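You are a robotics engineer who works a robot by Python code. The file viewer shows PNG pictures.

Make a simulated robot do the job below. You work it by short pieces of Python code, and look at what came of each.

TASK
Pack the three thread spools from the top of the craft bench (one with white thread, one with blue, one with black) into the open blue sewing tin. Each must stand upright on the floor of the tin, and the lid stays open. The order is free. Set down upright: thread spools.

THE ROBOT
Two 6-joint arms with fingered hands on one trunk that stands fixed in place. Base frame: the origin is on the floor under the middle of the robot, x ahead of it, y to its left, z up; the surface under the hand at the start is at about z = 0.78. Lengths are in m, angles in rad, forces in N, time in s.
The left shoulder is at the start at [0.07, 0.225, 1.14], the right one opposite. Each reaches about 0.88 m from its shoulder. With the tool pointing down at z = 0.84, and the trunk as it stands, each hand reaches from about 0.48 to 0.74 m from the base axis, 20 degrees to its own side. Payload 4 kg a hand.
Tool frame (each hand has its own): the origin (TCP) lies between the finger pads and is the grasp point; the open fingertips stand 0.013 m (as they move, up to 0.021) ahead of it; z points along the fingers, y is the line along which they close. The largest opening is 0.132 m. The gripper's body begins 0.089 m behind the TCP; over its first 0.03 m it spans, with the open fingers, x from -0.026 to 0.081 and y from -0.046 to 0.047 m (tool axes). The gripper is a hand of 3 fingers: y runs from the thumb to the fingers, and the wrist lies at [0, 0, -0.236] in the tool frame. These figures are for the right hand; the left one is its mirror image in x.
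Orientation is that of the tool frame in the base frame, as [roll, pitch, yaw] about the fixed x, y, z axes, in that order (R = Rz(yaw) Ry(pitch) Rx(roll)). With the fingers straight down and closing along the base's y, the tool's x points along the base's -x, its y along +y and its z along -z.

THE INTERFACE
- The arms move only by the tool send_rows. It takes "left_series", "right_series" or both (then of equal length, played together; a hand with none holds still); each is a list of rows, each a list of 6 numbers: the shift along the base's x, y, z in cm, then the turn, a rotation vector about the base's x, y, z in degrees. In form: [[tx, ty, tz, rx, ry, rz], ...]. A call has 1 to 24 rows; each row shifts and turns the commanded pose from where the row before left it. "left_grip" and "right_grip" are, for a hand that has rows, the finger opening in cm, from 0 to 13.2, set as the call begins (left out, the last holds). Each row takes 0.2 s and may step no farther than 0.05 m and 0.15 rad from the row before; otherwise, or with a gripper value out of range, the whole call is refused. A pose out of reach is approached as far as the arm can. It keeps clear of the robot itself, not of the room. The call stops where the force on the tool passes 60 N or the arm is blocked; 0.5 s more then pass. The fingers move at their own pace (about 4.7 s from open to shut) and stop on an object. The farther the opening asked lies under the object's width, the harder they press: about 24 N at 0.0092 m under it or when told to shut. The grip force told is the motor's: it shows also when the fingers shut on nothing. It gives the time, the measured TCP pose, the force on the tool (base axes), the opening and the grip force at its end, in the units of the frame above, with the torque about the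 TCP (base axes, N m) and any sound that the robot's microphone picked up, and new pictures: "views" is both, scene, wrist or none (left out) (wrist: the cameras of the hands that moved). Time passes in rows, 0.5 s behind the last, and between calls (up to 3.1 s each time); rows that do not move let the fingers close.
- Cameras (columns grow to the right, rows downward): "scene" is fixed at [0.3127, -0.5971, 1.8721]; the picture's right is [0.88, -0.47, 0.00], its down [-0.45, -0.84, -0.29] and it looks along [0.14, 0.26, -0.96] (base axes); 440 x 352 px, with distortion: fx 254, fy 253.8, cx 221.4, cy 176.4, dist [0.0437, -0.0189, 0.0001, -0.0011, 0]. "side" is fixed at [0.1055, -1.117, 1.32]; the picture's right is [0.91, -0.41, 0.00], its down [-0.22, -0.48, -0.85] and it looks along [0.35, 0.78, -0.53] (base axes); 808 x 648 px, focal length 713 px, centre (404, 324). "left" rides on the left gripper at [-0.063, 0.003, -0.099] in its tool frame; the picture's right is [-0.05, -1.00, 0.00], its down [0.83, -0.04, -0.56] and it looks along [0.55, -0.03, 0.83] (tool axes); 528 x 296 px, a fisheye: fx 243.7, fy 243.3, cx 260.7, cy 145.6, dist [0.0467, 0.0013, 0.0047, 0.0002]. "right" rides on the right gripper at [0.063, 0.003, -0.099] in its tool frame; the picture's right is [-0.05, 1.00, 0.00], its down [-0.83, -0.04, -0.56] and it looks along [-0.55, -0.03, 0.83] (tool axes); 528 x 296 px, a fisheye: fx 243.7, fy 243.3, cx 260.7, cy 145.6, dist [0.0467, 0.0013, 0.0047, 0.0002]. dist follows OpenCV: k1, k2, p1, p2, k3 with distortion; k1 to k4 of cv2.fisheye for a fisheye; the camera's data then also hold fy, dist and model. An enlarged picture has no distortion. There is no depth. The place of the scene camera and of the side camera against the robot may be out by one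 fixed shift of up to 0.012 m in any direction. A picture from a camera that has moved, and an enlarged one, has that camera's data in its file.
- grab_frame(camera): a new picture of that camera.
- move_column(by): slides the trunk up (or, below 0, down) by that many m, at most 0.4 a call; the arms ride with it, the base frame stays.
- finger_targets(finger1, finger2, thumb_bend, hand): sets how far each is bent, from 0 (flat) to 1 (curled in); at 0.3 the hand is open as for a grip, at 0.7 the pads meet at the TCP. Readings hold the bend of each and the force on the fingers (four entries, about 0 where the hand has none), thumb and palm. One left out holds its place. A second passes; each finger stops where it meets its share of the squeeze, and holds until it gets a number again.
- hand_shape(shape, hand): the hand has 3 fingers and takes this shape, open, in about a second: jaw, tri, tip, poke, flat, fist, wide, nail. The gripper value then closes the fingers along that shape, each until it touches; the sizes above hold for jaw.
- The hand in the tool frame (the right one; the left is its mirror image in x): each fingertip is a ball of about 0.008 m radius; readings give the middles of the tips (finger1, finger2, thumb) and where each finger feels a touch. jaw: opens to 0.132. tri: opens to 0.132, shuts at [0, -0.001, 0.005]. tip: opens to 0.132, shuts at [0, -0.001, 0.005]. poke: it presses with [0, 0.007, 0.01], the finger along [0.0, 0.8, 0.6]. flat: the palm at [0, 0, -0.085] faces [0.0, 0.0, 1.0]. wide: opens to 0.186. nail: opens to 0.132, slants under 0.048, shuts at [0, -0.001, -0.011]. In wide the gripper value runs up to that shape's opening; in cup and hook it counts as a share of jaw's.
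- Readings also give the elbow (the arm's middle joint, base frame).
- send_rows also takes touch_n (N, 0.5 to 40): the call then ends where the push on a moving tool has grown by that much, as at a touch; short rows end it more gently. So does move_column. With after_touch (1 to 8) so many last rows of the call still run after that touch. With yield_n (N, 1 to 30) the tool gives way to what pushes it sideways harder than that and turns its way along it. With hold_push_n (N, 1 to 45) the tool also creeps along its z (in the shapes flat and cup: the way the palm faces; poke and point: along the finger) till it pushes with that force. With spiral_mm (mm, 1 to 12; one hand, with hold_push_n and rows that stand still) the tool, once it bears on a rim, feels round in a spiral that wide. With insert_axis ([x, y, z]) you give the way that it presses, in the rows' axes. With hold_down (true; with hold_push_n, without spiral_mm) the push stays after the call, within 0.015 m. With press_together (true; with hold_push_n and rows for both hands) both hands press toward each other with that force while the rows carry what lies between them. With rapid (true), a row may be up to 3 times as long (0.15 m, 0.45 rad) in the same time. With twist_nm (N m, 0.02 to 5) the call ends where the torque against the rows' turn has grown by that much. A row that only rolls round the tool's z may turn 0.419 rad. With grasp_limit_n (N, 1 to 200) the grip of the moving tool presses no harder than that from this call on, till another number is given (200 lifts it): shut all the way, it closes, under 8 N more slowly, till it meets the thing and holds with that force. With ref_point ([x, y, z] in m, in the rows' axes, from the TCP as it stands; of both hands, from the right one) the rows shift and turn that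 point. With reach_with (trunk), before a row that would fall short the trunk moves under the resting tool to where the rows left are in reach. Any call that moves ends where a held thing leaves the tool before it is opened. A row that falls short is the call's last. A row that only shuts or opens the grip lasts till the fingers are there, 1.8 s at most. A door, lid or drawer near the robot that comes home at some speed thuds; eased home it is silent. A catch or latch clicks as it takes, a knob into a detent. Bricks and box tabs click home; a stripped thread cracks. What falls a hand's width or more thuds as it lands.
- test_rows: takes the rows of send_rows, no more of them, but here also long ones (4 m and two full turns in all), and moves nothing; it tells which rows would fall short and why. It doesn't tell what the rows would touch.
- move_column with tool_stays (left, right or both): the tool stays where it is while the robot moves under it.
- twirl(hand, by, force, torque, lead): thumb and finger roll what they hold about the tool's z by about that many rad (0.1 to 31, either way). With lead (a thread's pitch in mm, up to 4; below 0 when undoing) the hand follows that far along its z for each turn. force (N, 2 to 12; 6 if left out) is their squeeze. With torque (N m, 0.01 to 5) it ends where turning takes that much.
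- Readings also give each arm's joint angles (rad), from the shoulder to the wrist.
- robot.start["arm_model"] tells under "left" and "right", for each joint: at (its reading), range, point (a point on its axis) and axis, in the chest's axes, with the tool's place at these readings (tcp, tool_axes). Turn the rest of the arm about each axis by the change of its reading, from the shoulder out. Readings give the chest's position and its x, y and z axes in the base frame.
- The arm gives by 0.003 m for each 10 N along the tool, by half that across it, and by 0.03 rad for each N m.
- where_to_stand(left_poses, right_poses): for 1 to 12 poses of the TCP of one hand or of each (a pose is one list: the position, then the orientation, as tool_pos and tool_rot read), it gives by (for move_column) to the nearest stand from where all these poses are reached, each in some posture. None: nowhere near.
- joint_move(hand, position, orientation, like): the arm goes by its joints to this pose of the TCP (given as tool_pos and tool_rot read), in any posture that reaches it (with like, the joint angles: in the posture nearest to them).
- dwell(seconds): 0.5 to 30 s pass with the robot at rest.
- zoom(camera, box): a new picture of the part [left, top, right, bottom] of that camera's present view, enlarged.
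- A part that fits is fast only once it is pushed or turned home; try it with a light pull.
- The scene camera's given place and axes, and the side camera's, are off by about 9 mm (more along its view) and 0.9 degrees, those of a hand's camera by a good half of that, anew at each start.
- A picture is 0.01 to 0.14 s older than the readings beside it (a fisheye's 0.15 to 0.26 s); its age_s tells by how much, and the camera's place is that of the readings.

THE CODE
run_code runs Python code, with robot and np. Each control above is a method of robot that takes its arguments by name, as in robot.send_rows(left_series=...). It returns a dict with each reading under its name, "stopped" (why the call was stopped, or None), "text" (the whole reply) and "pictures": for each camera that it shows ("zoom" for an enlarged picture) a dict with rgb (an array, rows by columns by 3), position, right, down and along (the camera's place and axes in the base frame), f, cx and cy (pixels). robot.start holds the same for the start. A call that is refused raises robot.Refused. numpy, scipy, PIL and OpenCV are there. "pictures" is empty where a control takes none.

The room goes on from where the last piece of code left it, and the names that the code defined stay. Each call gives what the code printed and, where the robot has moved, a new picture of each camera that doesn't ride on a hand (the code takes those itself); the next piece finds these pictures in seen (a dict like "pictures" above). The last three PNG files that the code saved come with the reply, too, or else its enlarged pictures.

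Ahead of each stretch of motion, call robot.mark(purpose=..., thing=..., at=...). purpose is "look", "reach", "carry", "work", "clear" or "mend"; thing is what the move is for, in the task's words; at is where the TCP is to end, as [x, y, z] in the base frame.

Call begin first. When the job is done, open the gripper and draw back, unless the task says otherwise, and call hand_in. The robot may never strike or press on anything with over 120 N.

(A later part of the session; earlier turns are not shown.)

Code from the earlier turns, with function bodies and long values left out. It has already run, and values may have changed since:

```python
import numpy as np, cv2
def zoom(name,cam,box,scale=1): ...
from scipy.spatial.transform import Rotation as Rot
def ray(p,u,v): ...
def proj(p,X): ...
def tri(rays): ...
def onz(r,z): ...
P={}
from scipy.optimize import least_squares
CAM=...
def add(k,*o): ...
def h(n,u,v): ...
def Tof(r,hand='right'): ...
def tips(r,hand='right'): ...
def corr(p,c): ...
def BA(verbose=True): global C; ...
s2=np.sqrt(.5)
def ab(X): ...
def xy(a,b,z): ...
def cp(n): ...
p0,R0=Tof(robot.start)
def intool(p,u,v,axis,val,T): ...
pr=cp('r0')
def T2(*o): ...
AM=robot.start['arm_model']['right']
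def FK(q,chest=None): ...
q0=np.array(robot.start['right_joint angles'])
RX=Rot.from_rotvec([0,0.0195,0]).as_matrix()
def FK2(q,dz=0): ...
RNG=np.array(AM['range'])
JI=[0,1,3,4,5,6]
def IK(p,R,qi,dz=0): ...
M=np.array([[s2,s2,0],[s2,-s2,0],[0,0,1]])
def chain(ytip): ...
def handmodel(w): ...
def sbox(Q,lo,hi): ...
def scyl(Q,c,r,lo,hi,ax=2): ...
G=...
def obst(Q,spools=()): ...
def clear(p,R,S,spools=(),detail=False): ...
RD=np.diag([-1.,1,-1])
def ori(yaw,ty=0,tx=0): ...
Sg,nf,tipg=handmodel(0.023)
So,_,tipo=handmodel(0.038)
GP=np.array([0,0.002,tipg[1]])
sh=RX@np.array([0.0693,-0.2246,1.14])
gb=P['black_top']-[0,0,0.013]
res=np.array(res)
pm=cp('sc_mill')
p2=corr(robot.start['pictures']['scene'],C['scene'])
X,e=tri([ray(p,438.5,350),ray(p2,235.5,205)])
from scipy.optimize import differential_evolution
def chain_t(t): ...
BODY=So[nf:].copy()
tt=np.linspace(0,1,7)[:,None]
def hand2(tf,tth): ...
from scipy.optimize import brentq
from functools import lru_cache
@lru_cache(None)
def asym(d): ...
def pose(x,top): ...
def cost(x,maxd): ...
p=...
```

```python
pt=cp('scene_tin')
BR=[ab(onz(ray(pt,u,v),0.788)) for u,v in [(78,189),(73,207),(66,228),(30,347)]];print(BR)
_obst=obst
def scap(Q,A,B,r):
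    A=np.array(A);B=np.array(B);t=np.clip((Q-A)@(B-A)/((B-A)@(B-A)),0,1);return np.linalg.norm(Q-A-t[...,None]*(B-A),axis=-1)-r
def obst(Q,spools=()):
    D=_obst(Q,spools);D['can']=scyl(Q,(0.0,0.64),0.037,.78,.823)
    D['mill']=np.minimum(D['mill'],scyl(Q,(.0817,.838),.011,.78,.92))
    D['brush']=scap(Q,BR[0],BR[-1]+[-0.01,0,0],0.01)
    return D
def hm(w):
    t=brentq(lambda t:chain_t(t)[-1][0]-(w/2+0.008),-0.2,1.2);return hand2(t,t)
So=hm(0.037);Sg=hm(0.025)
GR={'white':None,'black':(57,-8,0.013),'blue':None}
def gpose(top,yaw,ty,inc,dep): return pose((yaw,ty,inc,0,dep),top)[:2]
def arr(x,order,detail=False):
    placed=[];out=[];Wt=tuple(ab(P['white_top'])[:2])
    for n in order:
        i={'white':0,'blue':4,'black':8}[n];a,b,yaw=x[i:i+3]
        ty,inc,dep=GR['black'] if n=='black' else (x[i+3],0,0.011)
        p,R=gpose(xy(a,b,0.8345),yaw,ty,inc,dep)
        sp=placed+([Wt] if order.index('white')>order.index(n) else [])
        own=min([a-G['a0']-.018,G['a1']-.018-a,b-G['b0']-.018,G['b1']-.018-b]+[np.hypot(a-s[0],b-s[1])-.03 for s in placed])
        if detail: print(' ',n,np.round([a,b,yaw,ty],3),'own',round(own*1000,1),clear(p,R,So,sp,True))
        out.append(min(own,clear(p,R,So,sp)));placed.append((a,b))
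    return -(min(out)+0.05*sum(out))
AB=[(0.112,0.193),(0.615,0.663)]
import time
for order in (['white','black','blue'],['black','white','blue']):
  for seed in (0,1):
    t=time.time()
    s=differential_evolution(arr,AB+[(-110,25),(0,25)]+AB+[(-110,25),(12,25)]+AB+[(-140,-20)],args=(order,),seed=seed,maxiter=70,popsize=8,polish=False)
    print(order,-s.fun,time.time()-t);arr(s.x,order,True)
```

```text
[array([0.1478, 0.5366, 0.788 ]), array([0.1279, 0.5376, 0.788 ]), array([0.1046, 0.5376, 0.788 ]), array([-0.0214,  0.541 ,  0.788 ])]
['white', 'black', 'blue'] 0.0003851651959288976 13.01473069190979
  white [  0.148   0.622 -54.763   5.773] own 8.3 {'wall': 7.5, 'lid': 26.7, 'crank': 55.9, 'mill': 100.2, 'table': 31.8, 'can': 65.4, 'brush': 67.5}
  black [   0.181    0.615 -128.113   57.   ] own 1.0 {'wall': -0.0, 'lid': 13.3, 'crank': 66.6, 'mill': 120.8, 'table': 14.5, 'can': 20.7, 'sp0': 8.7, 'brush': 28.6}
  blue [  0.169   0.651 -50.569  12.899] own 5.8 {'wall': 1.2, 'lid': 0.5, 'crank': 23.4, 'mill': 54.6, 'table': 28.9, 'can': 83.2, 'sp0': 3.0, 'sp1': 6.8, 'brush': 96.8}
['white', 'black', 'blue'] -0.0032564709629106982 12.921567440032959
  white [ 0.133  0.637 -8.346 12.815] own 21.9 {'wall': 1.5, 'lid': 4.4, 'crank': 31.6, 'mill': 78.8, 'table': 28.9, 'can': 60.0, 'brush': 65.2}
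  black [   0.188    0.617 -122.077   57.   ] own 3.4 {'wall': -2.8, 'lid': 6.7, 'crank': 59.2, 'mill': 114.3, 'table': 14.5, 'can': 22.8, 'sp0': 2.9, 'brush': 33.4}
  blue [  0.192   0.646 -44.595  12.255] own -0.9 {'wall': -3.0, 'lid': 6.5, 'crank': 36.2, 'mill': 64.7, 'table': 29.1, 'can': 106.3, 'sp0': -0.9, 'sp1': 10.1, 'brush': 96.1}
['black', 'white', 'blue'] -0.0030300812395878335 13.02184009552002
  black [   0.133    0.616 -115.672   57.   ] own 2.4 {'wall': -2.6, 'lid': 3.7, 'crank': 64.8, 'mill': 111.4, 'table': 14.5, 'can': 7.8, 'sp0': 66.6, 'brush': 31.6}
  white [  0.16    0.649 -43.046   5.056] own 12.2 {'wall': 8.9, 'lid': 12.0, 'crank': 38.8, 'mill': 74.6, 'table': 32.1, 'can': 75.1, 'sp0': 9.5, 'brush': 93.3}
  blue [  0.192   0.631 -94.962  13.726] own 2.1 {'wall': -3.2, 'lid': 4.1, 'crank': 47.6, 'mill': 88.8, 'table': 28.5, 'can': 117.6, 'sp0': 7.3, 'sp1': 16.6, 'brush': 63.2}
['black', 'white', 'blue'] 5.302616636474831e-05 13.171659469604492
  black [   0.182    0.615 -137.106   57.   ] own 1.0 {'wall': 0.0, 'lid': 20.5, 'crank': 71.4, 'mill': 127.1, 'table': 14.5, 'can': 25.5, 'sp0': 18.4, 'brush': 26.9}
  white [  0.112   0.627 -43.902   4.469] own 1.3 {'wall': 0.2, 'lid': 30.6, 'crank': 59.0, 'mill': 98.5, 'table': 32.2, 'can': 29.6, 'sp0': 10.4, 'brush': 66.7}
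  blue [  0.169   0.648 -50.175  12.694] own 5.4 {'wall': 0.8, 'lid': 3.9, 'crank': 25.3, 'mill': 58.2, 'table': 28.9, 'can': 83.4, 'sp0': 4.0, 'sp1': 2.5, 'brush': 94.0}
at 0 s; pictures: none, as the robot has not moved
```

```python
for order in (['white','black','blue'],['black','white','blue']):
  for seed in (0,1,2):
    t=time.time()
    s=differential_evolution(arr,AB+[(-130,40),(-25,0)]+AB+[(-110,25),(-25,-12)]+AB+[(-260,-130)],args=(order,),seed=seed,maxiter=110,popsize=8,polish=False,recombination=0.9,mutation=(0.4,0.8))
    print(order,-s.fun,time.time()-t);arr(s.x,order,True)
```

```text
['white', 'black', 'blue'] -0.003027476006401324 7.734469652175903
  white [  0.164   0.657 -34.017 -11.516] own 6.4 {'wall': 6.3, 'lid': 10.3, 'crank': 62.3, 'mill': 102.1, 'table': 29.4, 'can': 79.2, 'brush': 96.9}
  black [   0.112    0.641 -237.132   57.   ] own 1.2 {'wall': -3.1, 'lid': 30.7, 'crank': 100.1, 'mill': 128.1, 'table': 14.5, 'can': 37.8, 'sp0': -2.7, 'brush': 33.7}
  blue [  0.141   0.64    4.99  -14.816] own -1.6 {'wall': -0.9, 'lid': 6.3, 'crank': 58.5, 'mill': 111.1, 'table': 28.1, 'can': 68.0, 'sp0': 5.1, 'sp1': -0.6, 'brush': 61.1}
['white', 'black', 'blue'] 0.0004001530425357985 14.754378318786621
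  white [  0.112   0.636 -42.926 -14.127] own 1.2 {'wall': 0.2, 'lid': 27.1, 'crank': 82.0, 'mill': 130.0, 'table': 28.4, 'can': 27.9, 'brush': 73.5}
  black [   0.192    0.615 -131.189   57.   ] own 1.0 {'wall': 0.1, 'lid': 15.7, 'crank': 69.1, 'mill': 123.2, 'table': 14.5, 'can': 26.9, 'sp0': 0.1, 'brush': 30.0}
  blue [  0.16    0.638 -84.398 -12.044] own 9.1 {'wall': 6.0, 'lid': 8.8, 'crank': 64.3, 'mill': 116.7, 'table': 29.2, 'can': 88.6, 'sp0': 6.1, 'sp1': 7.3, 'brush': 68.1}
['white', 'black', 'blue'] 0.0009785466870316502 12.059727668762207
  white [  0.153   0.628 -55.629  -0.018] own 14.2 {'wall': 14.0, 'lid': 28.1, 'crank': 64.0, 'mill': 107.9, 'table': 33.2, 'can': 70.5, 'brush': 73.4}
  black [   0.181    0.615 -130.992   57.   ] own 0.2 {'wall': 0.1, 'lid': 15.5, 'crank': 67.9, 'mill': 123.0, 'table': 14.5, 'can': 21.0, 'sp0': 0.1, 'brush': 27.9}
  blue [  0.166   0.66  -33.848 -12.546] own 3.9 {'wall': 3.9, 'lid': 7.9, 'crank': 60.5, 'mill': 101.8, 'table': 29.0, 'can': 82.1, 'sp0': 15.1, 'sp1': 4.2, 'brush': 100.0}
['black', 'white', 'blue'] -0.0028701526885898288 7.684399127960205
  black [   0.112    0.637 -236.922   57.   ] own 1.2 {'wall': -3.1, 'lid': 34.8, 'crank': 103.4, 'mill': 132.7, 'table': 14.5, 'can': 38.5, 'sp0': 9.5, 'brush': 34.8}
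  white [  0.143   0.654 -23.591  -4.369] own 5.8 {'wall': 3.9, 'lid': 7.2, 'crank': 52.0, 'mill': 90.7, 'table': 32.3, 'can': 64.0, 'sp0': 4.0, 'brush': 85.5}
  blue [  0.16    0.621 -57.081 -13.904] own 6.6 {'wall': 3.9, 'lid': 35.9, 'crank': 97.6, 'mill': 141.2, 'table': 28.4, 'can': 80.0, 'sp0': 4.0, 'sp1': 15.7, 'brush': 65.6}
['black', 'white', 'blue'] 0.0004083811667632705 10.902864694595337
  black [   0.192    0.615 -132.958   57.   ] own 1.0 {'wall': 0.1, 'lid': 17.1, 'crank': 69.9, 'mill': 124.6, 'table': 14.5, 'can': 27.7, 'sp0': 13.8, 'brush': 29.6}
  white [  0.14    0.655 -26.572  -0.106] own 8.3 {'wall': 4.1, 'lid': 7.2, 'crank': 44.1, 'mill': 80.8, 'table': 33.2, 'can': 61.1, 'sp0': 4.4, 'brush': 87.8}
  blue [  0.168   0.639 -97.094 -12.193] own 2.1 {'wall': 2.1, 'lid': 4.1, 'crank': 59.7, 'mill': 112.6, 'table': 29.1, 'can': 104.0, 'sp0': 13.0, 'sp1': 11.7, 'brush': 64.4}
['black', 'white', 'blue'] -0.002372289695419688 7.573265552520752
  black [   0.142    0.65  -224.284   57.   ] own 13.9 {'wall': -2.3, 'lid': 16.9, 'crank': 85.1, 'mill': 122.4, 'table': 14.5, 'can': 59.9, 'sp0': 2.9, 'brush': 33.3}
  white [  0.173   0.656 -15.793  -6.613] own 2.4 {'wall': -2.3, 'lid': 0.8, 'crank': 42.8, 'mill': 93.9, 'table': 31.4, 'can': 95.4, 'sp0': -2.3, 'brush': 92.4}
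  blue [  0.164   0.62  -51.143 -12.285] own 6.3 {'wall': 2.5, 'lid': 39.4, 'crank': 95.9, 'mill': 141.3, 'table': 29.1, 'can': 82.1, 'sp0': 8.5, 'sp1': 2.7, 'brush': 67.6}
at 0 s; pictures: none, as the robot has not moved
```

```python
Wt=tuple(ab(P['white_top'])[:2])
def ownc(a,b,placed): return min([a-G['a0']-.018,G['a1']-.018-a,b-G['b0']-.018,G['b1']-.018-b]+[np.hypot(a-s[0],b-s[1])-.03 for s in placed])
def blk(x,detail=False):
    yaw,ty,inc,dep,a,b,yaw2=x
    p,R=gpose(P['black_top'],yaw,ty,inc,dep);p2,R2=gpose(xy(a,b,0.8345),yaw2,ty,inc,dep)
    w=p-0.236*R[:,2];dist=np.linalg.norm((w-sh)[:2])
    if detail: print(np.round(x,4),dist,ab(w),'\n pick',clear(p,R,So,[Wt],True),'\n place',clear(p2,R2,So,[Wt],True),ownc(a,b,[]))
    return -min(clear(p,R,So,[Wt]),clear(p2,R2,So,[Wt]),ownc(a,b,[])+0.002)+2*max(0,dist-0.615)
for seed in (0,1):
    s=differential_evolution(blk,[(-115,-90),(50,65),(-10,10),(0.005,0.016),(0.14,0.165),(0.65,0.663),(-245,-195)],seed=seed,maxiter=150,popsize=10,polish=False,recombination=0.9)
    print(-s.fun);blk(s.x,True)
def two(x,blackpos,detail=False):
    placed=[blackpos];out=[]
    for i in (0,5):
        a,b,yaw,ty,inc=x[i:i+5];p,R=gpose(xy(a,b,0.8345),yaw,ty,inc,0.010)
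        if detail: print(' ',np.round(x[i:i+5],4),ownc(a,b,placed),clear(p,R,So,placed,True))
        out.append(min(ownc(a,b,placed),clear(p,R,So,placed)));placed.append((a,b))
    return -min(out)-0.1*sum(out)
for seed in (0,1):
    bp=tuple(s.x[4:6])
    s_=differential_evolution(two,[(.112,.14),(.615,.66),(0,90),(-10,20),(-6,6),(.16,.193),(.615,.66),(0,90),(-22,-12),(-6,6)],args=(bp,),seed=seed,maxiter=120,popsize=8,polish=False,recombination=0.9)
    two(s_.x,bp,True)
```

```text
0.004838465984442455
[-102.6776   58.3882   -8.1966    0.007     0.1489    0.6578 -222.5877] 0.6037369101385538 [-0.0096  0.8213  0.9401] 
 pick {'wall': 8.4, 'lid': 4.8, 'crank': 4.9, 'mill': 4.9, 'table': 17.8, 'can': 80.5, 'sp0': 134.4, 'brush': 145.6} 
 place {'wall': 4.9, 'lid': 8.1, 'crank': 73.3, 'mill': 115.5, 'table': 20.3, 'can': 64.7, 'sp0': 4.9, 'brush': 36.1} 0.0057430985364772535
0.004797762230938741
[-102.7687   58.1974   -7.9981    0.0074    0.1483    0.6575 -223.4185] 0.6035582315515474 [-0.0092  0.8211  0.9406] 
 pick {'wall': 8.4, 'lid': 4.8, 'crank': 4.9, 'mill': 4.8, 'table': 17.4, 'can': 80.5, 'sp0': 134.4, 'brush': 145.5} 
 place {'wall': 4.8, 'lid': 8.6, 'crank': 74.1, 'mill': 115.9, 'table': 19.9, 'can': 64.7, 'sp0': 4.9, 'brush': 36.4} 0.00602200350803217
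  [ 0.1222  0.6391 15.356   0.0305  0.2884] 0.0019524762080897068 {'wall': 1.9, 'lid': 2.0, 'crank': 48.1, 'mill': 93.0, 'table': 34.3, 'can': 62.9, 'sp0': 11.0, 'brush': 63.9}
  [  0.1789   0.6391  80.8336 -12.451    2.9713] 0.005613457754759549 {'wall': 2.1, 'lid': 2.2, 'crank': 37.8, 'mill': 79.7, 'table': 28.1, 'can': 97.8, 'sp0': 9.1, 'sp1': 5.5, 'brush': 67.0}
  [ 0.1222  0.6391 15.3796 -0.0898  0.3177] 0.0019377773921014987 {'wall': 1.9, 'lid': 1.9, 'crank': 48.3, 'mill': 93.2, 'table': 34.2, 'can': 62.9, 'sp0': 11.0, 'brush': 63.9}
  [  0.1775   0.6404  81.7525 -12.7843   5.5137] 0.003798656567235742 {'wall': 2.2, 'lid': 2.2, 'crank': 38.1, 'mill': 81.7, 'table': 26.4, 'can': 94.1, 'sp0': 7.0, 'sp1': 2.5, 'brush': 66.3}
at 0 s; pictures: none, as the robot has not moved
```

```python
BG=(58.4,-8.0,0.008)
pg,Rg=gpose(P['black_top'],-102.7,*BG);pp_,Rp_=gpose(xy(0.150,0.658,0.8345),-223,*BG)
def eul(R): return Rot.from_matrix(R).as_euler('xyz')
A_=xy(1,0,0);B_=xy(0,1,0);U_=np.array([0,0,1.])
for dz in (0,-0.06,-0.09,-0.12,-0.16):
    q,e=IK(pg,Rg,[1.8,0.5,0,0.7,-1,-1.7,0.5],dz);q2,e2=IK(pg-0.1*A_+0.03*U_,Rg,q,dz);q3,e3=IK(pp_,Rp_,q,dz)
    print(dz,q,round(e,4),q2,round(e2,4),q3,round(e3,4))
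r=robot.where_to_stand(right_poses=[list(pg)+list(eul(Rg)),list(pg-0.1*A_+0.03*U_)+list(eul(Rg)),list(pp_)+list(eul(Rp_))]);print(r['text'])
def who(p,R,S,spools=()):
    Q=(p+S[:,:3]@R.T)@M.T;D=obst(Q,spools)
    for k,v in D.items():
        i=np.argmin(v-S[:,3])
        if v[i]-S[i,3]<0.02: print('  ',k,round((v[i]-S[i,3])*1000,1),S[i],Q[i])
who(pg,Rg,So);print();who(pp_,Rp_,So,[Wt])
```

```text
0 [ 1.4882  0.6278  0.      0.476   1.0004 -1.5489 -0.8144] 0.0 [ 1.6953  0.8361  0.      0.6989  0.7706 -1.5803 -0.927 ] 0.0 [ 2.0634 -0.1064  0.      2.0109  0.9285  0.9682  1.4125] 0.0
-0.06 [ 1.7438  0.6705  0.      0.7     0.8479 -1.4967 -0.7999] 0.0 [ 1.9388  0.889   0.      0.8299  0.5999 -1.545  -0.8398] 0.0 [ 2.2541 -0.1221  0.      2.1042  0.9794  0.8908  1.3337] 0.0
-0.09 [ 1.8421  0.686   0.      0.7591  0.7889 -1.4871 -0.767 ] 0.0 [ 2.0422  0.9073  0.      0.8667  0.5313 -1.5422 -0.784 ] 0.0 [ 2.3495 -0.1288  0.      2.1378  1.0159  0.8463  1.2762] 0.0
-0.12 [ 1.9288  0.6975  0.      0.7983  0.738  -1.4858 -0.7256] 0.0 [ 2.1339  0.9189  0.      0.8886  0.4745 -1.5488 -0.7251] 0.0 [ 2.4438 -0.1341  0.      2.1624  1.0625  0.7999  1.2043] 0.0
-0.16 [ 2.0284  0.7059  0.      0.8249  0.6826 -1.4967 -0.6621] 0.0 [ 2.2369  0.9231  0.      0.8963  0.4188 -1.5716 -0.6463] 0.0 [ 2.5662 -0.1383  0.      2.1807  1.1441  0.7391  1.0826] 0.0
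by: None
   wall 8.4 [ 0.     -0.0377 -0.0082  0.0105] [0.1435 0.7004 0.8157]
   lid 5.2 [ 0.     -0.0387 -0.0137  0.0107] [0.1388 0.7018 0.8185]
   crank 5.6 [ 0.012   0.0331 -0.0803  0.0105] [0.1308 0.7835 0.8731]
   mill 4.9 [-0.017  0.028 -0.135  0.011] [0.0756 0.8118 0.8763]
   table 16.7 [-0.012   0.0265  0.0108  0.008 ] [0.1873 0.7513 0.8047]

   wall 3.3 [ 0.     -0.0425 -0.0361  0.0113] [0.196  0.6176 0.832 ]
   lid 7.9 [0.012  0.0265 0.0108 0.008 ] [0.1273 0.6662 0.8275]
   table 19.2 [-0.012   0.0265  0.0108  0.008 ] [0.124  0.6537 0.8072]
   sp0 3.7 [-0.017 -0.036 -0.095  0.011] [0.1897 0.5587 0.8492]
at 0 s; pictures: scene, side
```

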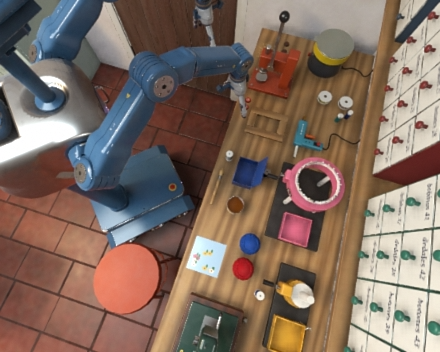

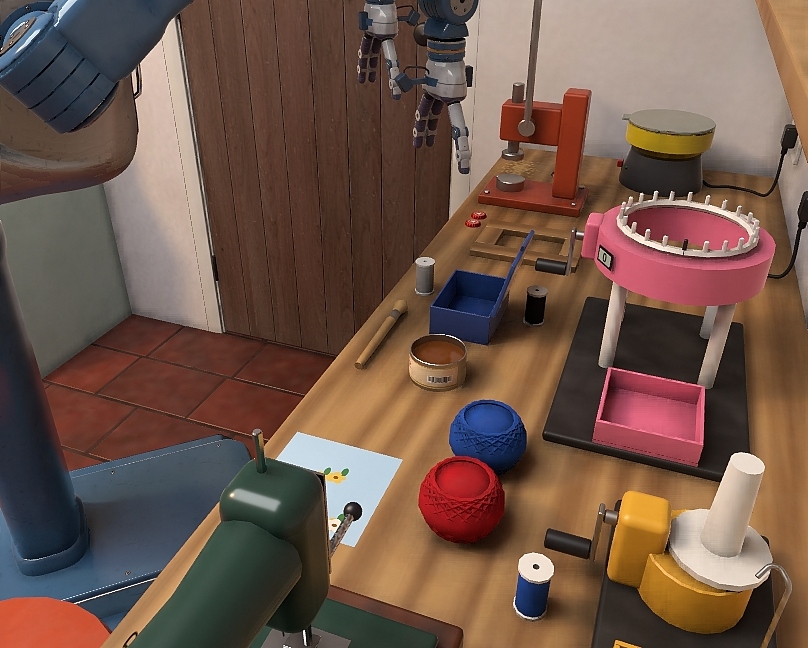

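```python
def wts(*ps): return robot.where_to_stand(right_poses=[[float(v) for v in list(p)+list(eul(R))] for p,R in ps])['text']
print(wts((pg,Rg)),wts((pg-0.1*A_+0.03*U_,Rg)),wts((pp_,Rp_)))
def row(pa,Ra,pb,Rb): return [float(v) for v in np.concatenate([(pb-pa)*100,np.degrees(Rot.from_matrix(Rb@Ra.T).as_rotvec())])]
def test(poses,start=None):
    pa,Ra=start or (p0,R0);rows=[]
    for pb,Rb in poses: rows.append(row(pa,Ra,pb,Rb));pa,Ra=pb,Rb
    return robot.test_rows(right_series=rows)['text']
print(test([(pg-0.1*A_+0.1*U_,Rg),(pg-0.1*A_+0.03*U_,Rg),(pg,Rg)]))
print(test([(pp_+0.1*U_,Rg),(pp_+0.1*U_,Rp_),(pp_,Rp_)]))
for yaw,ty in [(-20,-15),(0,-20),(-45,-15),(-45,-25),(-45,0)]:
    print(yaw,ty,wts(gpose(P['blue_top'],yaw,ty,0,0.01)))
print('black vertical',wts(gpose(P['black_top'],-60,0,0,0.01)))
```

```text
by: None by: None by: 0.0
right hand would fall short: row 3 (row 3: the arm is stretched; short by 0.028 m and 0.0 rad; the last pose is in reach with the trunk moved by -0.05 m; with reach_with the robot looks for a place from which the rows are in reach)
right fingertips at the last pose, as now bent (base frame): [[0.707, -0.402, 0.835], [0.707, -0.415, 0.815], [0.563, -0.376, 0.805]]
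right hand would fall short: row 2, 3 (row 2: the arm can't take that pose from this posture; short by 0.001 m and 1.309 rad; another posture of the arm reaches the last pose; with reach_with the robot looks for a place from which the rows are in reach)
right fingertips at the last pose, as now bent (base frame): [[0.525, -0.412, 0.838], [0.514, -0.406, 0.818], [0.619, -0.301, 0.807]]
-20 -15 by: 0.0
0 -20 by: None
-45 -15 by: None
-45 -25 by: 0.1
-45 0 by: None
black vertical by: 0.0
at 0 s; pictures: scene, side
```

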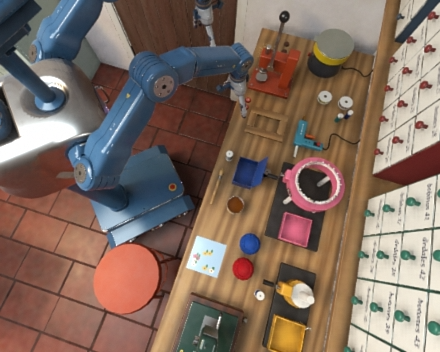

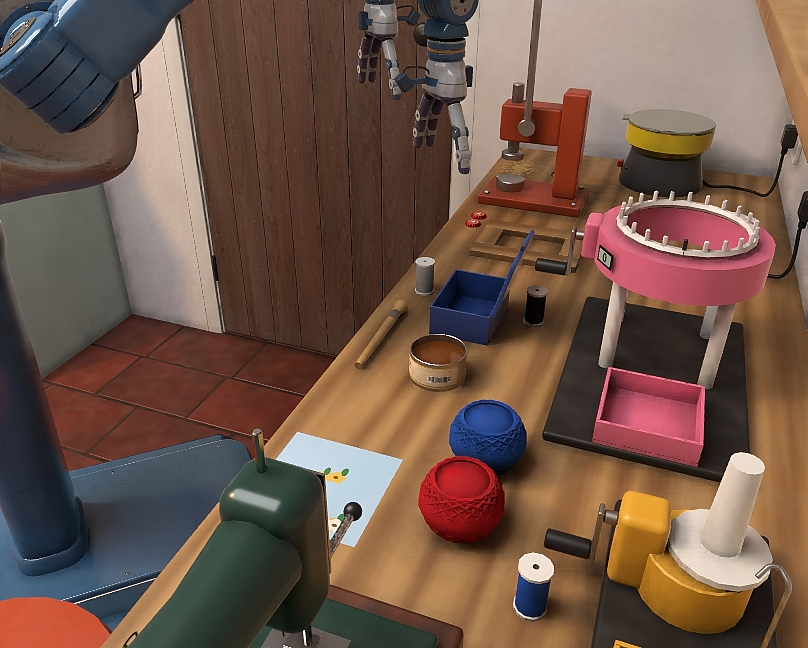

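```python
for d in (0.60,0.62,0.63,0.64):
    u=np.array([0.965,-0.26,0]);u/=np.linalg.norm(u);pt_=sh+u*d;pt_[2]=0.90
    print(d,test([(pt_,ori(-67))]).split('\n')[0])
def costG(x,maxd,detail=False):
    p,R,m=pose(x[:5],P['black_top']);w=p-0.236*R[:,2];dist=np.linalg.norm((w-sh)[:2]);S=hand2(m+x[3]-0.075,m-x[3]-0.065)
    if detail:
        print(np.round(x,3),m,dist,ab(w))
        for hh in (0,0.008,0.017): print('   ',clear(p+hh*U_,R,S,detail=True))
        who(p,R,S)
    return -min(clear(p+hh*U_,R,S) for hh in (0,0.008,0.017))+2*max(0,dist-maxd)
for maxd in (0.615,0.625):
  for bd in ([(-100,20),(-30,30),(-8,8),(0,0.5),(0.008,0.012)],[(90,220),(-30,30),(-8,8),(-0.5,0),(0.008,0.012)]):
    s=differential_evolution(costG,bd,args=(maxd,),seed=1,maxiter=50,popsize=10,polish=False,recombination=0.9)
    print(-s.fun);costG(s.x,maxd,True)
```

```text
0.6 every row is in reach
0.62 every row is in reach
0.63 right hand would fall short: row 1 (row 1: the arm is stretched; short by 0.011 m and 0.035 rad; no clear posture reaches the last pose from here; it does with the tool turned by [-0.105, -0.244, 0.0] rad about the base axes; with reach_with the robot looks for a place from which the rows are in reach)
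0.64 right hand would fall short: row 1 (row 1: the arm is stretched; short by 0.035 m and 0.122 rad; no clear posture reaches the last pose from here; it does with the tool turned by [0.209, -0.489, 0.0] rad about the base axes; with reach_with the robot looks for a place from which the rows are in reach)
0.0005691352778809528
[-65.709  -1.667  -7.921   0.362   0.01 ] 0.8371625044523006 0.6149976263748855 [0.2367 0.742  1.0549]
    {'wall': 26.0, 'lid': 0.7, 'crank': 4.9, 'mill': 27.2, 'table': 29.4, 'can': 124.1, 'brush': 164.6}
    {'wall': 26.9, 'lid': 2.5, 'crank': 2.0, 'mill': 27.2, 'table': 37.4, 'can': 125.3, 'brush': 166.0}
    {'wall': 28.5, 'lid': 0.6, 'crank': 0.6, 'mill': 27.2, 'table': 46.4, 'can': 126.6, 'brush': 168.1}
   lid 0.7 [ 0.017  -0.0257 -0.095   0.011 ] [0.1961 0.7124 0.9196]
   crank 4.9 [ 0.     -0.0466 -0.0512  0.0115] [0.1637 0.7194 0.8803]
0.000611149171174075
[139.591  -4.179   7.98   -0.36    0.008] 0.8371625044523006 0.6149924419234779 [0.2431 0.7378 1.0558]
    {'wall': 27.2, 'lid': 0.6, 'crank': 5.4, 'mill': 11.2, 'table': 31.0, 'can': 126.7, 'brush': 165.1}
    {'wall': 27.4, 'lid': 0.8, 'crank': 2.0, 'mill': 11.2, 'table': 39.0, 'can': 127.4, 'brush': 166.7}
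    {'wall': 29.4, 'lid': 0.6, 'crank': 0.6, 'mill': 11.2, 'table': 48.0, 'can': 128.3, 'brush': 168.9}
   lid 0.6 [-0.017   0.0051 -0.095   0.011 ] [0.2128 0.7135 0.9191]
   crank 5.4 [-0.012   0.0499 -0.0439  0.0105] [0.1607 0.7201 0.8757]
   mill 11.2 [ 0.069  0.003 -0.12   0.018] [0.2268 0.8001 0.9372]
0.0018662594092000925
[-67.981  -1.165  -7.949   0.386   0.008] 0.8433033407511101 0.6249838599628935 [0.2433 0.7496 1.0532]
    {'wall': 25.6, 'lid': 2.0, 'crank': 6.7, 'mill': 25.7, 'table': 30.7, 'can': 125.7, 'brush': 164.1}
    {'wall': 26.4, 'lid': 4.1, 'crank': 3.4, 'mill': 25.7, 'table': 38.7, 'can': 126.5, 'brush': 165.6}
    {'wall': 28.2, 'lid': 1.9, 'crank': 1.9, 'mill': 25.7, 'table': 47.7, 'can': 127.3, 'brush': 167.8}
   lid 2.0 [ 0.017  -0.0257 -0.095   0.011 ] [0.2006 0.7158 0.9196]
   crank 6.7 [ 0.     -0.0469 -0.0513  0.0115] [0.1667 0.7206 0.8812]
0.0019945406908691045
[137.865  -5.733   7.758  -0.38    0.008] 0.8411700672368659 0.6248912561333148 [0.2499 0.7452 1.0531]
    {'wall': 26.6, 'lid': 2.0, 'crank': 6.8, 'mill': 9.7, 'table': 30.9, 'can': 127.3, 'brush': 164.6}
    {'wall': 26.8, 'lid': 2.7, 'crank': 3.6, 'mill': 9.7, 'table': 38.9, 'can': 127.6, 'brush': 166.3}
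    {'wall': 29.0, 'lid': 2.0, 'crank': 2.0, 'mill': 9.7, 'table': 47.9, 'can': 128.3, 'brush': 168.5}
   lid 2.0 [-0.017   0.0051 -0.095   0.011 ] [0.2167 0.7167 0.9179]
   crank 6.8 [-0.012   0.0502 -0.044   0.0105] [0.1631 0.721  0.8758]
   mill 9.7 [ 0.069  0.003 -0.12   0.018] [0.229  0.8041 0.9334]
at 0 s; pictures: scene, side
```

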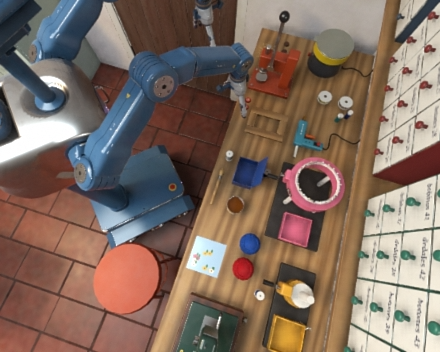

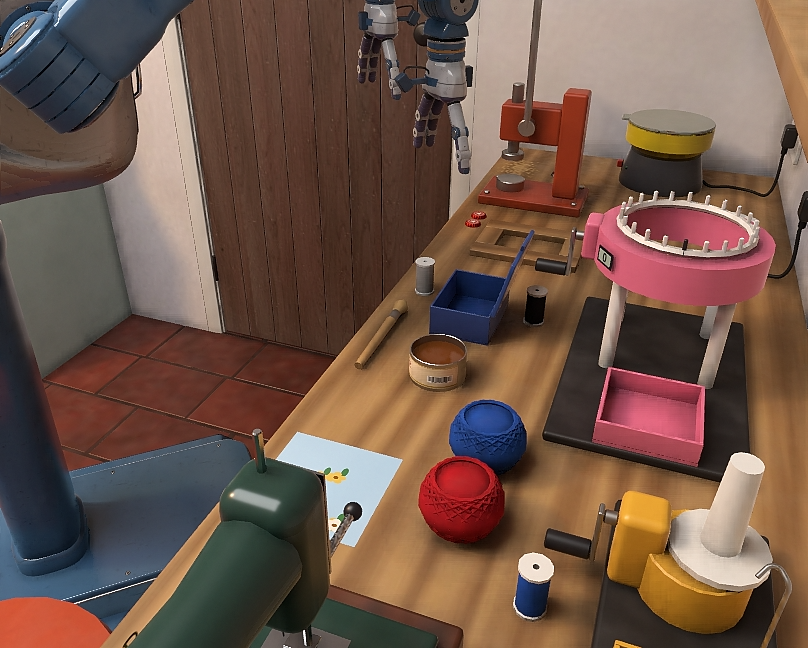

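```python
import copy
G0=copy.deepcopy(G)
def shiftG(db,da=0):
    global G
    G=copy.deepcopy(G0)
    for k in('b0','b1'):G[k]+=db
    for k in('a0','a1'):G[k]+=da
    G['hinge'][0]+=db;G['top'][0]+=db
S40=hm(0.040)
def costB(x,detail=False):
    p,R=gpose(P['black_top'],x[0],x[1],x[2],0.011);w=p-0.236*R[:,2];dist=np.linalg.norm((w-sh)[:2])
    if detail: print(np.round(x,1),round(dist,3),clear(p,R,S40,detail=True))
    return -min(clear(p+hh*U_,R,S40) for hh in (0,0.01,0.02,0.04,0.06))+2*max(0,dist-0.605)
for db in (-0.02,-0.03,-0.035):
    shiftG(db)
    for yr in [(-110,-30),(0,50)]:
        s=differential_evolution(costB,[yr,(-10,10),(-5,5)],seed=1,maxiter=25,popsize=8,polish=False,recombination=0.9);print(db,round(-s.fun*1000,1),end=' ');costB(s.x,True)
shiftG(0)
S34=hm(0.034)
def lay(x,detail=False):
    placed=[];out=[]
    for i in (0,5,10):
        a,b,yaw,ty,inc=x[i:i+5];p,R=gpose(xy(a,b,0.8345),yaw,ty,inc,0.010)
        if detail: print(' ',np.round(x[i:i+5],4),round(ownc(a,b,placed)*1000,1),clear(p,R,S34,placed,True))
        out.append(min(ownc(a,b,placed),clear(p,R,S34,placed)));placed.append((a,b))
    return -min(out)-0.1*sum(out)
for seed in (0,1):
    s_=differential_evolution(lay,[(.14,.165),(.65,.662),(-55,-35),(-25,0),(-.1,.1),(.112,.13),(.625,.645),(25,60),(-5,10),(-5,5),(.17,.193),(.625,.645),(25,60),(-20,-12),(-5,5)],seed=seed,maxiter=150,popsize=8,polish=False,recombination=0.9,tol=1e-4)
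    lay(s_.x,True);print()
```

```text
-0.02 5.0 [-74.3  -0.4   5. ] 0.587 {'wall': 38.1, 'lid': 5.0, 'crank': 5.0, 'mill': 10.3, 'table': 28.0, 'can': 112.7, 'brush': 158.2}
-0.02 -7.6 [10.   6.  -4.8] 0.605 {'wall': 24.7, 'lid': 0.8, 'crank': -7.4, 'mill': -2.4, 'table': 25.7, 'can': 141.3, 'brush': 149.9}
-0.03 7.8 [-77.8  -2.7   4.9] 0.583 {'wall': 45.1, 'lid': 7.8, 'crank': 7.8, 'mill': 14.4, 'table': 27.1, 'can': 113.0, 'brush': 155.6}
-0.03 -0.9 [16.1  8.3 -0.9] 0.605 {'wall': 31.6, 'lid': 7.5, 'crank': -0.8, 'mill': 7.0, 'table': 28.1, 'can': 144.0, 'brush': 147.1}
-0.035 9.4 [-89.6  -4.1   5. ] 0.586 {'wall': 43.5, 'lid': 9.4, 'crank': 9.5, 'mill': 17.3, 'table': 26.5, 'can': 115.5, 'brush': 149.5}
-0.035 4.2 [43.5  7.1 -4.3] 0.605 {'wall': 37.2, 'lid': 12.0, 'crank': 12.8, 'mill': 4.3, 'table': 25.8, 'can': 131.1, 'brush': 145.0}
  [  0.1559   0.65   -35.0049 -22.8717   0.0743] 13.5 {'wall': 13.2, 'lid': 16.9, 'crank': 80.3, 'mill': 122.8, 'table': 26.1, 'can': 69.7, 'brush': 86.2}
  [ 0.1178  0.6351 44.9991 -0.0035  0.0128] 7.0 {'wall': 1.7, 'lid': 1.7, 'crank': 38.8, 'mill': 99.4, 'table': 34.4, 'can': 64.5, 'sp0': 15.9, 'brush': 63.0}
  [  0.1859   0.6352  53.6575 -12.0005   0.0007] 3.4 {'wall': 0.7, 'lid': 0.7, 'crank': 42.5, 'mill': 94.1, 'table': 30.4, 'can': 98.7, 'sp0': 12.3, 'sp1': 32.6, 'brush': 64.9}

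  [  0.1558   0.65   -35.0121 -22.254    0.017 ] 13.5 {'wall': 13.1, 'lid': 16.9, 'crank': 80.0, 'mill': 122.8, 'table': 26.4, 'can': 69.7, 'brush': 87.5}
  [ 0.1162  0.6393 25.0132  0.1627  3.5921] 5.4 {'wall': 1.3, 'lid': 1.3, 'crank': 46.7, 'mill': 98.3, 'table': 33.1, 'can': 63.3, 'sp0': 11.9, 'brush': 62.6}
  [  0.1848   0.6353  53.7846 -12.0165  -0.0107] 2.5 {'wall': 0.7, 'lid': 0.7, 'crank': 42.3, 'mill': 94.0, 'table': 30.4, 'can': 98.1, 'sp0': 11.4, 'sp1': 35.5, 'brush': 64.7}
at 0 s; pictures: none, as the robot has not moved
```

```python
def grid(S,dep,tys,step=0.003,ystep=10):
    aa=np.arange(G['a0']+0.021,G['a1']-0.0205,step);bb=np.arange(G['b0']+0.0215,G['b1']-0.0205,step)
    PP=np.array([(a,b) for a in aa for b in bb]);O=[(y,t) for y in range(-175,181,ystep) for t in tys]
    W=np.zeros((len(O),len(PP)));N=np.zeros((len(O),2*len(aa)-1,2*len(bb)-1))
    own=np.array([ownc(a,b,[]) for a,b in PP])
    DA,DB=np.meshgrid((np.arange(2*len(aa)-1)-len(aa)+1)*step,(np.arange(2*len(bb)-1)-len(bb)+1)*step,indexing='ij')
    for k,(y,t) in enumerate(O):
        p,R=gpose(np.array([0,0,0.8345]),y,t,0,dep);Q=(p+S[:nf,:3]@R.T)@M.T;r=S[:nf,3]
        D=_obst(Q[None]+np.column_stack([PP,np.zeros(len(PP))])[:,None]);W[k]=np.minimum(own,(np.minimum(D['wall'],D['lid'])-r).min(1))
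        m=Q[:,2]<0.86
        N[k]=np.minimum(np.hypot(DA,DB)-0.03,(scyl(Q[m][None,None]-np.stack([DA,DB,0*DA],-1)[:,:,None],(0,0),.015,.78,.8345)-r[m]).min(-1))
    IJ=np.array([(i,j) for i in range(len(aa)) for j in range(len(bb))])
    di=IJ[None,:,0]-IJ[:,None,0]+len(aa)-1;dj=IJ[None,:,1]-IJ[:,None,1]+len(bb)-1
    return PP,np.array(O),W,N,di,dj
def solve(g,masks,thr,nmax=2000):
    PP,O,W,N,di,dj=g;n=len(PP);ok=W>=thr;Nk=N>=thr
    ok1=(ok&masks[0][:,None]).any(0)
    ok2=np.zeros((n,n),bool)
    for j in range(n):
        ks=np.where(ok[:,j]&masks[1])[0]
        if len(ks): ok2[:,j]=Nk[ks][:,di[j],dj[j]].any(0)&ok1
    sols=[]
    for l in range(n):
        ks=np.where(ok[:,l]&masks[2])[0]
        if not len(ks): continue
        F=Nk[ks][:,di[l],dj[l]].astype(np.float32);T=((F.T@F)>0)&ok2
        sols+=[(i,j,l) for i,j in zip(*np.where(T))]
    return sols
def desc(g,masks,s):
    PP,O,W,N,di,dj=g;out=[]
    for k,i in enumerate(s):
        c=W[:,i].copy()
        for j in s[:k]: c=np.minimum(c,N[:,di[i,j],dj[i,j]])
        c[~masks[k]]=-1;b=np.argmax(c-1e-6*np.abs(O[:,1]));out.append((np.round(PP[i],4).tolist(),O[b].tolist(),round(float(c[b])*1000,1)))
    return out
g=grid(hm(0.033),0.008,[-35,-25,-15,0,15,25,35]);O=g[1]
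def report(g,masks):
    for thr in np.arange(0.009,0.001,-0.0005):
        sols=solve(g,masks,thr)
        if sols:
            print(thr,len(sols))
            for i in np.random.default_rng(0).permutation(len(sols))[:6]: print('  ',desc(g,masks,sols[i]))
            if len(sols)>200: break
allm=np.ones(len(O),bool)
report(g,[allm,allm,allm]);print('white, black, blue')
report(g,[allm,O[:,1]==0,O[:,1]<0]);print('white, blue, black')
report(g,[allm,O[:,1]<0,O[:,1]==0])
```

```text
0.003999999999999995 44
   [([0.1528, 0.6595], [-35, -35], 4.0), ([0.1798, 0.6385], [75, 0], 4.0), ([0.1228, 0.6385], [15, 0], 4.0)]
   [([0.1528, 0.6595], [-35, -35], 4.0), ([0.1258, 0.6385], [15, 0], 4.0), ([0.1678, 0.6265], [-75, 0], 4.5)]
   [([0.1468, 0.6595], [-35, -35], 4.0), ([0.1768, 0.6415], [85, 0], 4.7), ([0.1348, 0.6265], [165, -15], 4.2)]
   [([0.1498, 0.6595], [-35, -35], 4.0), ([0.1228, 0.6385], [15, 0], 4.0), ([0.1648, 0.6265], [-75, 0], 4.5)]
   [([0.1528, 0.6595], [-35, -35], 4.0), ([0.1228, 0.6385], [15, 0], 4.0), ([0.1678, 0.6235], [-65, 0], 5.0)]
   [([0.1498, 0.6595], [-35, -35], 4.0), ([0.1228, 0.6385], [15, 0], 4.0), ([0.1678, 0.6265], [-75, 0], 4.5)]
0.0034999999999999944 200
   [([0.1468, 0.6595], [-35, -35], 4.0), ([0.1798, 0.6385], [75, 0], 4.0), ([0.1378, 0.6235], [155, 0], 3.8)]
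   [([0.1528, 0.6595], [-35, -35], 4.0), ([0.1798, 0.6385], [75, 0], 4.0), ([0.1258, 0.6385], [15, 0], 4.0)]
   [([0.1588, 0.6595], [-35, -35], 4.0), ([0.1258, 0.6385], [15, 0], 4.0), ([0.1678, 0.6235], [-65, 0], 3.8)]
   [([0.1438, 0.6235], [145, -25], 9.3), ([0.1768, 0.6415], [-175, 25], 4.0), ([0.1348, 0.6565], [115, 0], 3.5)]
   [([0.1408, 0.6205], [145, -25], 6.3), ([0.1708, 0.6355], [-5, 0], 3.5), ([0.1348, 0.6535], [115, 0], 3.5)]
   [([0.1528, 0.6595], [-35, -35], 4.0), ([0.1228, 0.6385], [15, 0], 4.0), ([0.1678, 0.6235], [-65, 0], 5.0)]
0.002999999999999994 2124
   [([0.1468, 0.6565], [125, 35], 7.0), ([0.1828, 0.6385], [75, 0], 3.1), ([0.1408, 0.6235], [155, 0], 3.5)]
   [([0.1408, 0.6175], [145, -25], 3.3), ([0.1678, 0.6385], [-175, 0], 4.2), ([0.1378, 0.6565], [115, 0], 3.5)]
   [([0.1228, 0.6385], [15, 0], 4.0), ([0.1648, 0.6265], [-75, 0], 4.5), ([0.1678, 0.6595], [-35, 0], 3.1)]
   [([0.1228, 0.6385], [15, 0], 4.0), ([0.1528, 0.6565], [-25, 0], 3.5), ([0.1828, 0.6385], [75, 0], 3.1)]
   [([0.1498, 0.6565], [125, 35], 7.0), ([0.1828, 0.6385], [75, 0], 3.1), ([0.1378, 0.6235], [155, 0], 5.0)]
   [([0.1618, 0.6175], [-55, 25], 3.3), ([0.1288, 0.6355], [-95, 0], 5.3), ([0.1648, 0.6535], [-25, 0], 3.3)]
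white, black, blue
0.003999999999999995 4
   [([0.1498, 0.6595], [-35, -35], 4.0), ([0.1798, 0.6385], [75, 0], 4.0), ([0.1348, 0.6265], [165, -15], 4.2)]
   [([0.1468, 0.6595], [-35, -35], 4.0), ([0.1768, 0.6415], [85, 0], 4.7), ([0.1348, 0.6265], [165, -15], 4.2)]
   [([0.1468, 0.6595], [-35, -35], 4.0), ([0.1798, 0.6385], [75, 0], 4.0), ([0.1348, 0.6265], [165, -15], 4.2)]
   [([0.1528, 0.6595], [-35, -35], 4.0), ([0.1798, 0.6385], [75, 0], 4.0), ([0.1348, 0.6265], [165, -15], 4.2)]
0.0034999999999999944 13
   [([0.1648, 0.6595], [-35, -35], 4.0), ([0.1348, 0.6445], [165, 0], 3.5), ([0.1648, 0.6205], [-55, -15], 4.0)]
   [([0.1468, 0.6595], [-35, -35], 4.0), ([0.1798, 0.6385], [75, 0], 4.0), ([0.1348, 0.6265], [165, -15], 4.2)]
   [([0.1378, 0.6595], [125, 25], 3.8), ([0.1678, 0.6445], [-75, 0], 3.5), ([0.1438, 0.6205], [145, -15], 3.9)]
   [([0.1498, 0.6595], [-35, -35], 4.0), ([0.1798, 0.6385], [75, 0], 4.0), ([0.1348, 0.6265], [165, -15], 4.2)]
   [([0.1528, 0.6595], [-35, -35], 4.0), ([0.1798, 0.6385], [75, 0], 4.0), ([0.1348, 0.6265], [165, -15], 4.2)]
   [([0.1648, 0.6205], [-55, 15], 5.8), ([0.1348, 0.6355], [95, 0], 3.5), ([0.1678, 0.6565], [-25, -15], 3.5)]
0.002999999999999994 408
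   [([0.1498, 0.6595], [-35, -35], 4.0), ([0.1798, 0.6385], [75, 0], 4.0), ([0.1348, 0.6205], [155, -15], 3.0)]
   [([0.1648, 0.6175], [-55, 25], 3.3), ([0.1348, 0.6325], [105, 0], 3.2), ([0.1708, 0.6595], [-35, -15], 3.3)]
   [([0.1558, 0.6595], [-35, -35], 4.0), ([0.1828, 0.6385], [75, 0], 3.1), ([0.1378, 0.6205], [155, -15], 3.0)]
   [([0.1228, 0.6385], [15, 0], 4.0), ([0.1648, 0.6595], [-35, 0], 3.1), ([0.1648, 0.6205], [-55, -15], 3.0)]
   [([0.1348, 0.6595], [125, 15], 3.3), ([0.1678, 0.6415], [-75, 0], 5.3), ([0.1348, 0.6205], [155, -15], 3.0)]
   [([0.1648, 0.6535], [-35, 0], 8.3), ([0.1228, 0.6385], [15, 0], 4.0), ([0.1648, 0.6205], [-55, -15], 3.0)]
white, blue, black
0.0034999999999999944 7
   [([0.1588, 0.6205], [-55, 25], 6.3), ([0.1288, 0.6385], [-95, -15], 4.7), ([0.1648, 0.6565], [-25, 0], 3.5)]
   [([0.1618, 0.6205], [-55, 25], 6.3), ([0.1288, 0.6385], [-95, -15], 4.7), ([0.1678, 0.6565], [-25, 0], 3.5)]
   [([0.1588, 0.6205], [-55, 25], 6.3), ([0.1288, 0.6385], [-95, -15], 4.7), ([0.1678, 0.6565], [-25, 0], 3.5)]
   [([0.1618, 0.6235], [-55, 15], 8.8), ([0.1288, 0.6385], [-95, -15], 3.9), ([0.1678, 0.6565], [-25, 0], 3.5)]
   [([0.1618, 0.6205], [-55, 25], 6.3), ([0.1318, 0.6385], [-95, -15], 4.7), ([0.1678, 0.6565], [-25, 0], 3.5)]
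   [([0.1498, 0.6595], [-35, -35], 4.0), ([0.1738, 0.6355], [95, -15], 3.5), ([0.1228, 0.6385], [15, 0], 4.0)]
0.002999999999999994 211
   [([0.1708, 0.6505], [-45, 0], 4.8), ([0.1588, 0.6175], [145, -25], 3.3), ([0.1318, 0.6385], [75, 0], 3.1)]
   [([0.1648, 0.6205], [-55, 15], 5.8), ([0.1288, 0.6385], [-95, -15], 4.7), ([0.1678, 0.6565], [-25, 0], 3.3)]
   [([0.1828, 0.6385], [75, 0], 3.1), ([0.1408, 0.6265], [165, -15], 3.3), ([0.1408, 0.6595], [125, 0], 3.0)]
   [([0.1588, 0.6175], [-55, 25], 3.3), ([0.1288, 0.6385], [-95, -15], 4.7), ([0.1678, 0.6565], [-25, 0], 3.5)]
   [([0.1678, 0.6175], [-55, 25], 3.2), ([0.1288, 0.6385], [-95, -15], 4.7), ([0.1708, 0.6595], [-35, 0], 3.1)]
   [([0.1828, 0.6385], [75, 0], 3.1), ([0.1378, 0.6205], [155, -15], 3.0), ([0.1348, 0.6595], [125, 0], 3.1)]
at 0 s; pictures: none, as the robot has not moved
```

```python
from scipy.interpolate import PchipInterpolator
last=robot.start
def plan(wps,n,start=None,ease=True):
    pa,Ra=start or Tof(last)
    Pp=np.array([pa]+[w[0] for w in wps]);V=np.array([np.zeros(3)]+[Rot.from_matrix(w[1]@Ra.T).as_rotvec() for w in wps])
    s=np.concatenate([[0],np.cumsum(np.hypot(np.linalg.norm(np.diff(Pp,axis=0),axis=1),0.25*np.linalg.norm(np.diff(V,axis=0),axis=1))+1e-9)]);s/=s[-1]
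    f=PchipInterpolator(s,np.hstack([Pp,V]))
    v=np.minimum(1,np.minimum(np.arange(n)+.5,n-np.arange(n)-.5)/max(1,n*0.22)) if ease else np.ones(n)
    u=np.cumsum(v)/v.sum()
    poses=[(x[:3],Rot.from_rotvec(x[3:]).as_matrix()@Ra) for x in f(u)]
    rows=[]
    for pb,Rb in poses: rows.append(row(pa,Ra,pb,Rb));pa,Ra=pb,Rb
    return poses,rows
def show(r):
    p,R=Tof(r)
    print('t',r['time'],'stopped',r['stopped'],'tcp',p,'ab',ab(p),'rot',r['right_tool_rot'],'F',r['right_wrist_force'],'w',r['right_width'],'gf',r['right_gripper_force'],'ff',r['right_finger forces'],'\n  q',r['right_joint angles'],'tips',r['right_fingertips'],'bend',r['right_bend'])
    for l in r['text'].split('\n'):
        if not l.startswith(('left_','right_','time','chest','trunk')) or 'touch' in l: print('  |',l)
def send(rows,**kw):
    global last
    last=robot.send_rows(right_series=rows,**kw);show(last);return last
def mark(purpose,thing,p): robot.mark(purpose=purpose,thing=thing,at=[float(v) for v in p])
def pathclear(poses,S,spools=()):
    ds=[clear(p,R,S,spools,True) for p,R in poses];return {k:min(d[k] for d in ds) for k in ds[0]}
pw,Rw=gpose(P['white_top'],-35,-20,0,0.009)
poses,rows=plan([(pw+0.05*U_,Rw)],15)
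print(pathclear(poses,hm(0.13),[Wt]),robot.test_rows(right_series=rows)['text'])
mark('reach','white thread spool',pw)
send(rows,right_grip=4.4)
print('target',pw+0.05*U_,eul(Rw))
def shot(name,cam,box,scale=1):
    CAM[name]=cam;return zoom(name,cam,box,scale)
shot('r1','right',[120,10,400,290],2);shot('sd1','side',[340,110,580,302]);shot('sc1','scene',[185,110,285,190],2);r1=last
```

```text
{'wall': 49.9, 'lid': 119.5, 'crank': 155.5, 'mill': 214.6, 'table': 80.5, 'can': 118.0, 'sp0': 46.2, 'brush': 69.1} every row is in reach
right fingertips at the last pose, as now bent (base frame): [[0.565, -0.177, 0.87], [0.583, -0.189, 0.878], [0.489, -0.305, 0.875]]
t 4.0 stopped None tcp [ 0.5295 -0.2427  0.8794] ab [0.2028 0.546  0.8794] rot [3.138, 0.352, 2.532] F [0.3, -1.0, 0.5] w 0.0427 gf 0.1 ff [0.0, 0.1, 0.0, 0.1, 0.1, 0.1] 
  q [2.529, -0.147, 0.0, 2.086, -0.623, -0.182, -0.257] tips [[0.0127, 0.0303, 0.0056], [-0.0123, 0.0292, 0.0055], [0.0006, -0.0313, 0.0041]] bend [0.57, 0.57, 0.57]
  | right joints allow a turn about the tool's z of: [3.316, -2.618]
target [ 0.5309 -0.2426  0.8779] [-3.1416  0.3491  2.5307]
r1 {'position': array([ 0.456 , -0.1876,  0.9525]), 'right': array([0.6109, 0.7915, 0.0202]), 'down': array([ 0.4577, -0.3737,  0.8068]), 'along': array([ 0.646 , -0.4836, -0.5905]), 'f': 368.2, 'cx': 265.4, 'cy': 253.5, 'age_s': 0.187} (528, 528, 3)
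sd1 {'position': array([ 0.1055, -1.117 ,  1.32  ]), 'right': array([ 0.912 , -0.4102,  0.    ]), 'down': array([-0.2153, -0.4788, -0.8511]), 'along': array([ 0.3491,  0.7762, -0.525 ]), 'f': 2399.4, 'cx': 215.5, 'cy': 721.3, 'age_s': 0.106} (648, 808, 3)
sc1 {'position': array([ 0.3127, -0.5971,  1.8721]), 'right': array([ 0.8802, -0.4746,  0.    ]), 'down': array([-0.4537, -0.8414, -0.2937]), 'along': array([ 0.1394,  0.2586, -0.9559]), 'f': 1115.8, 'cx': 160.4, 'cy': 290.9, 'age_s': 0.101} (351, 440, 3)
at 4 s; pictures: scene, side, r1.png, sd1.png, sc1.png
```

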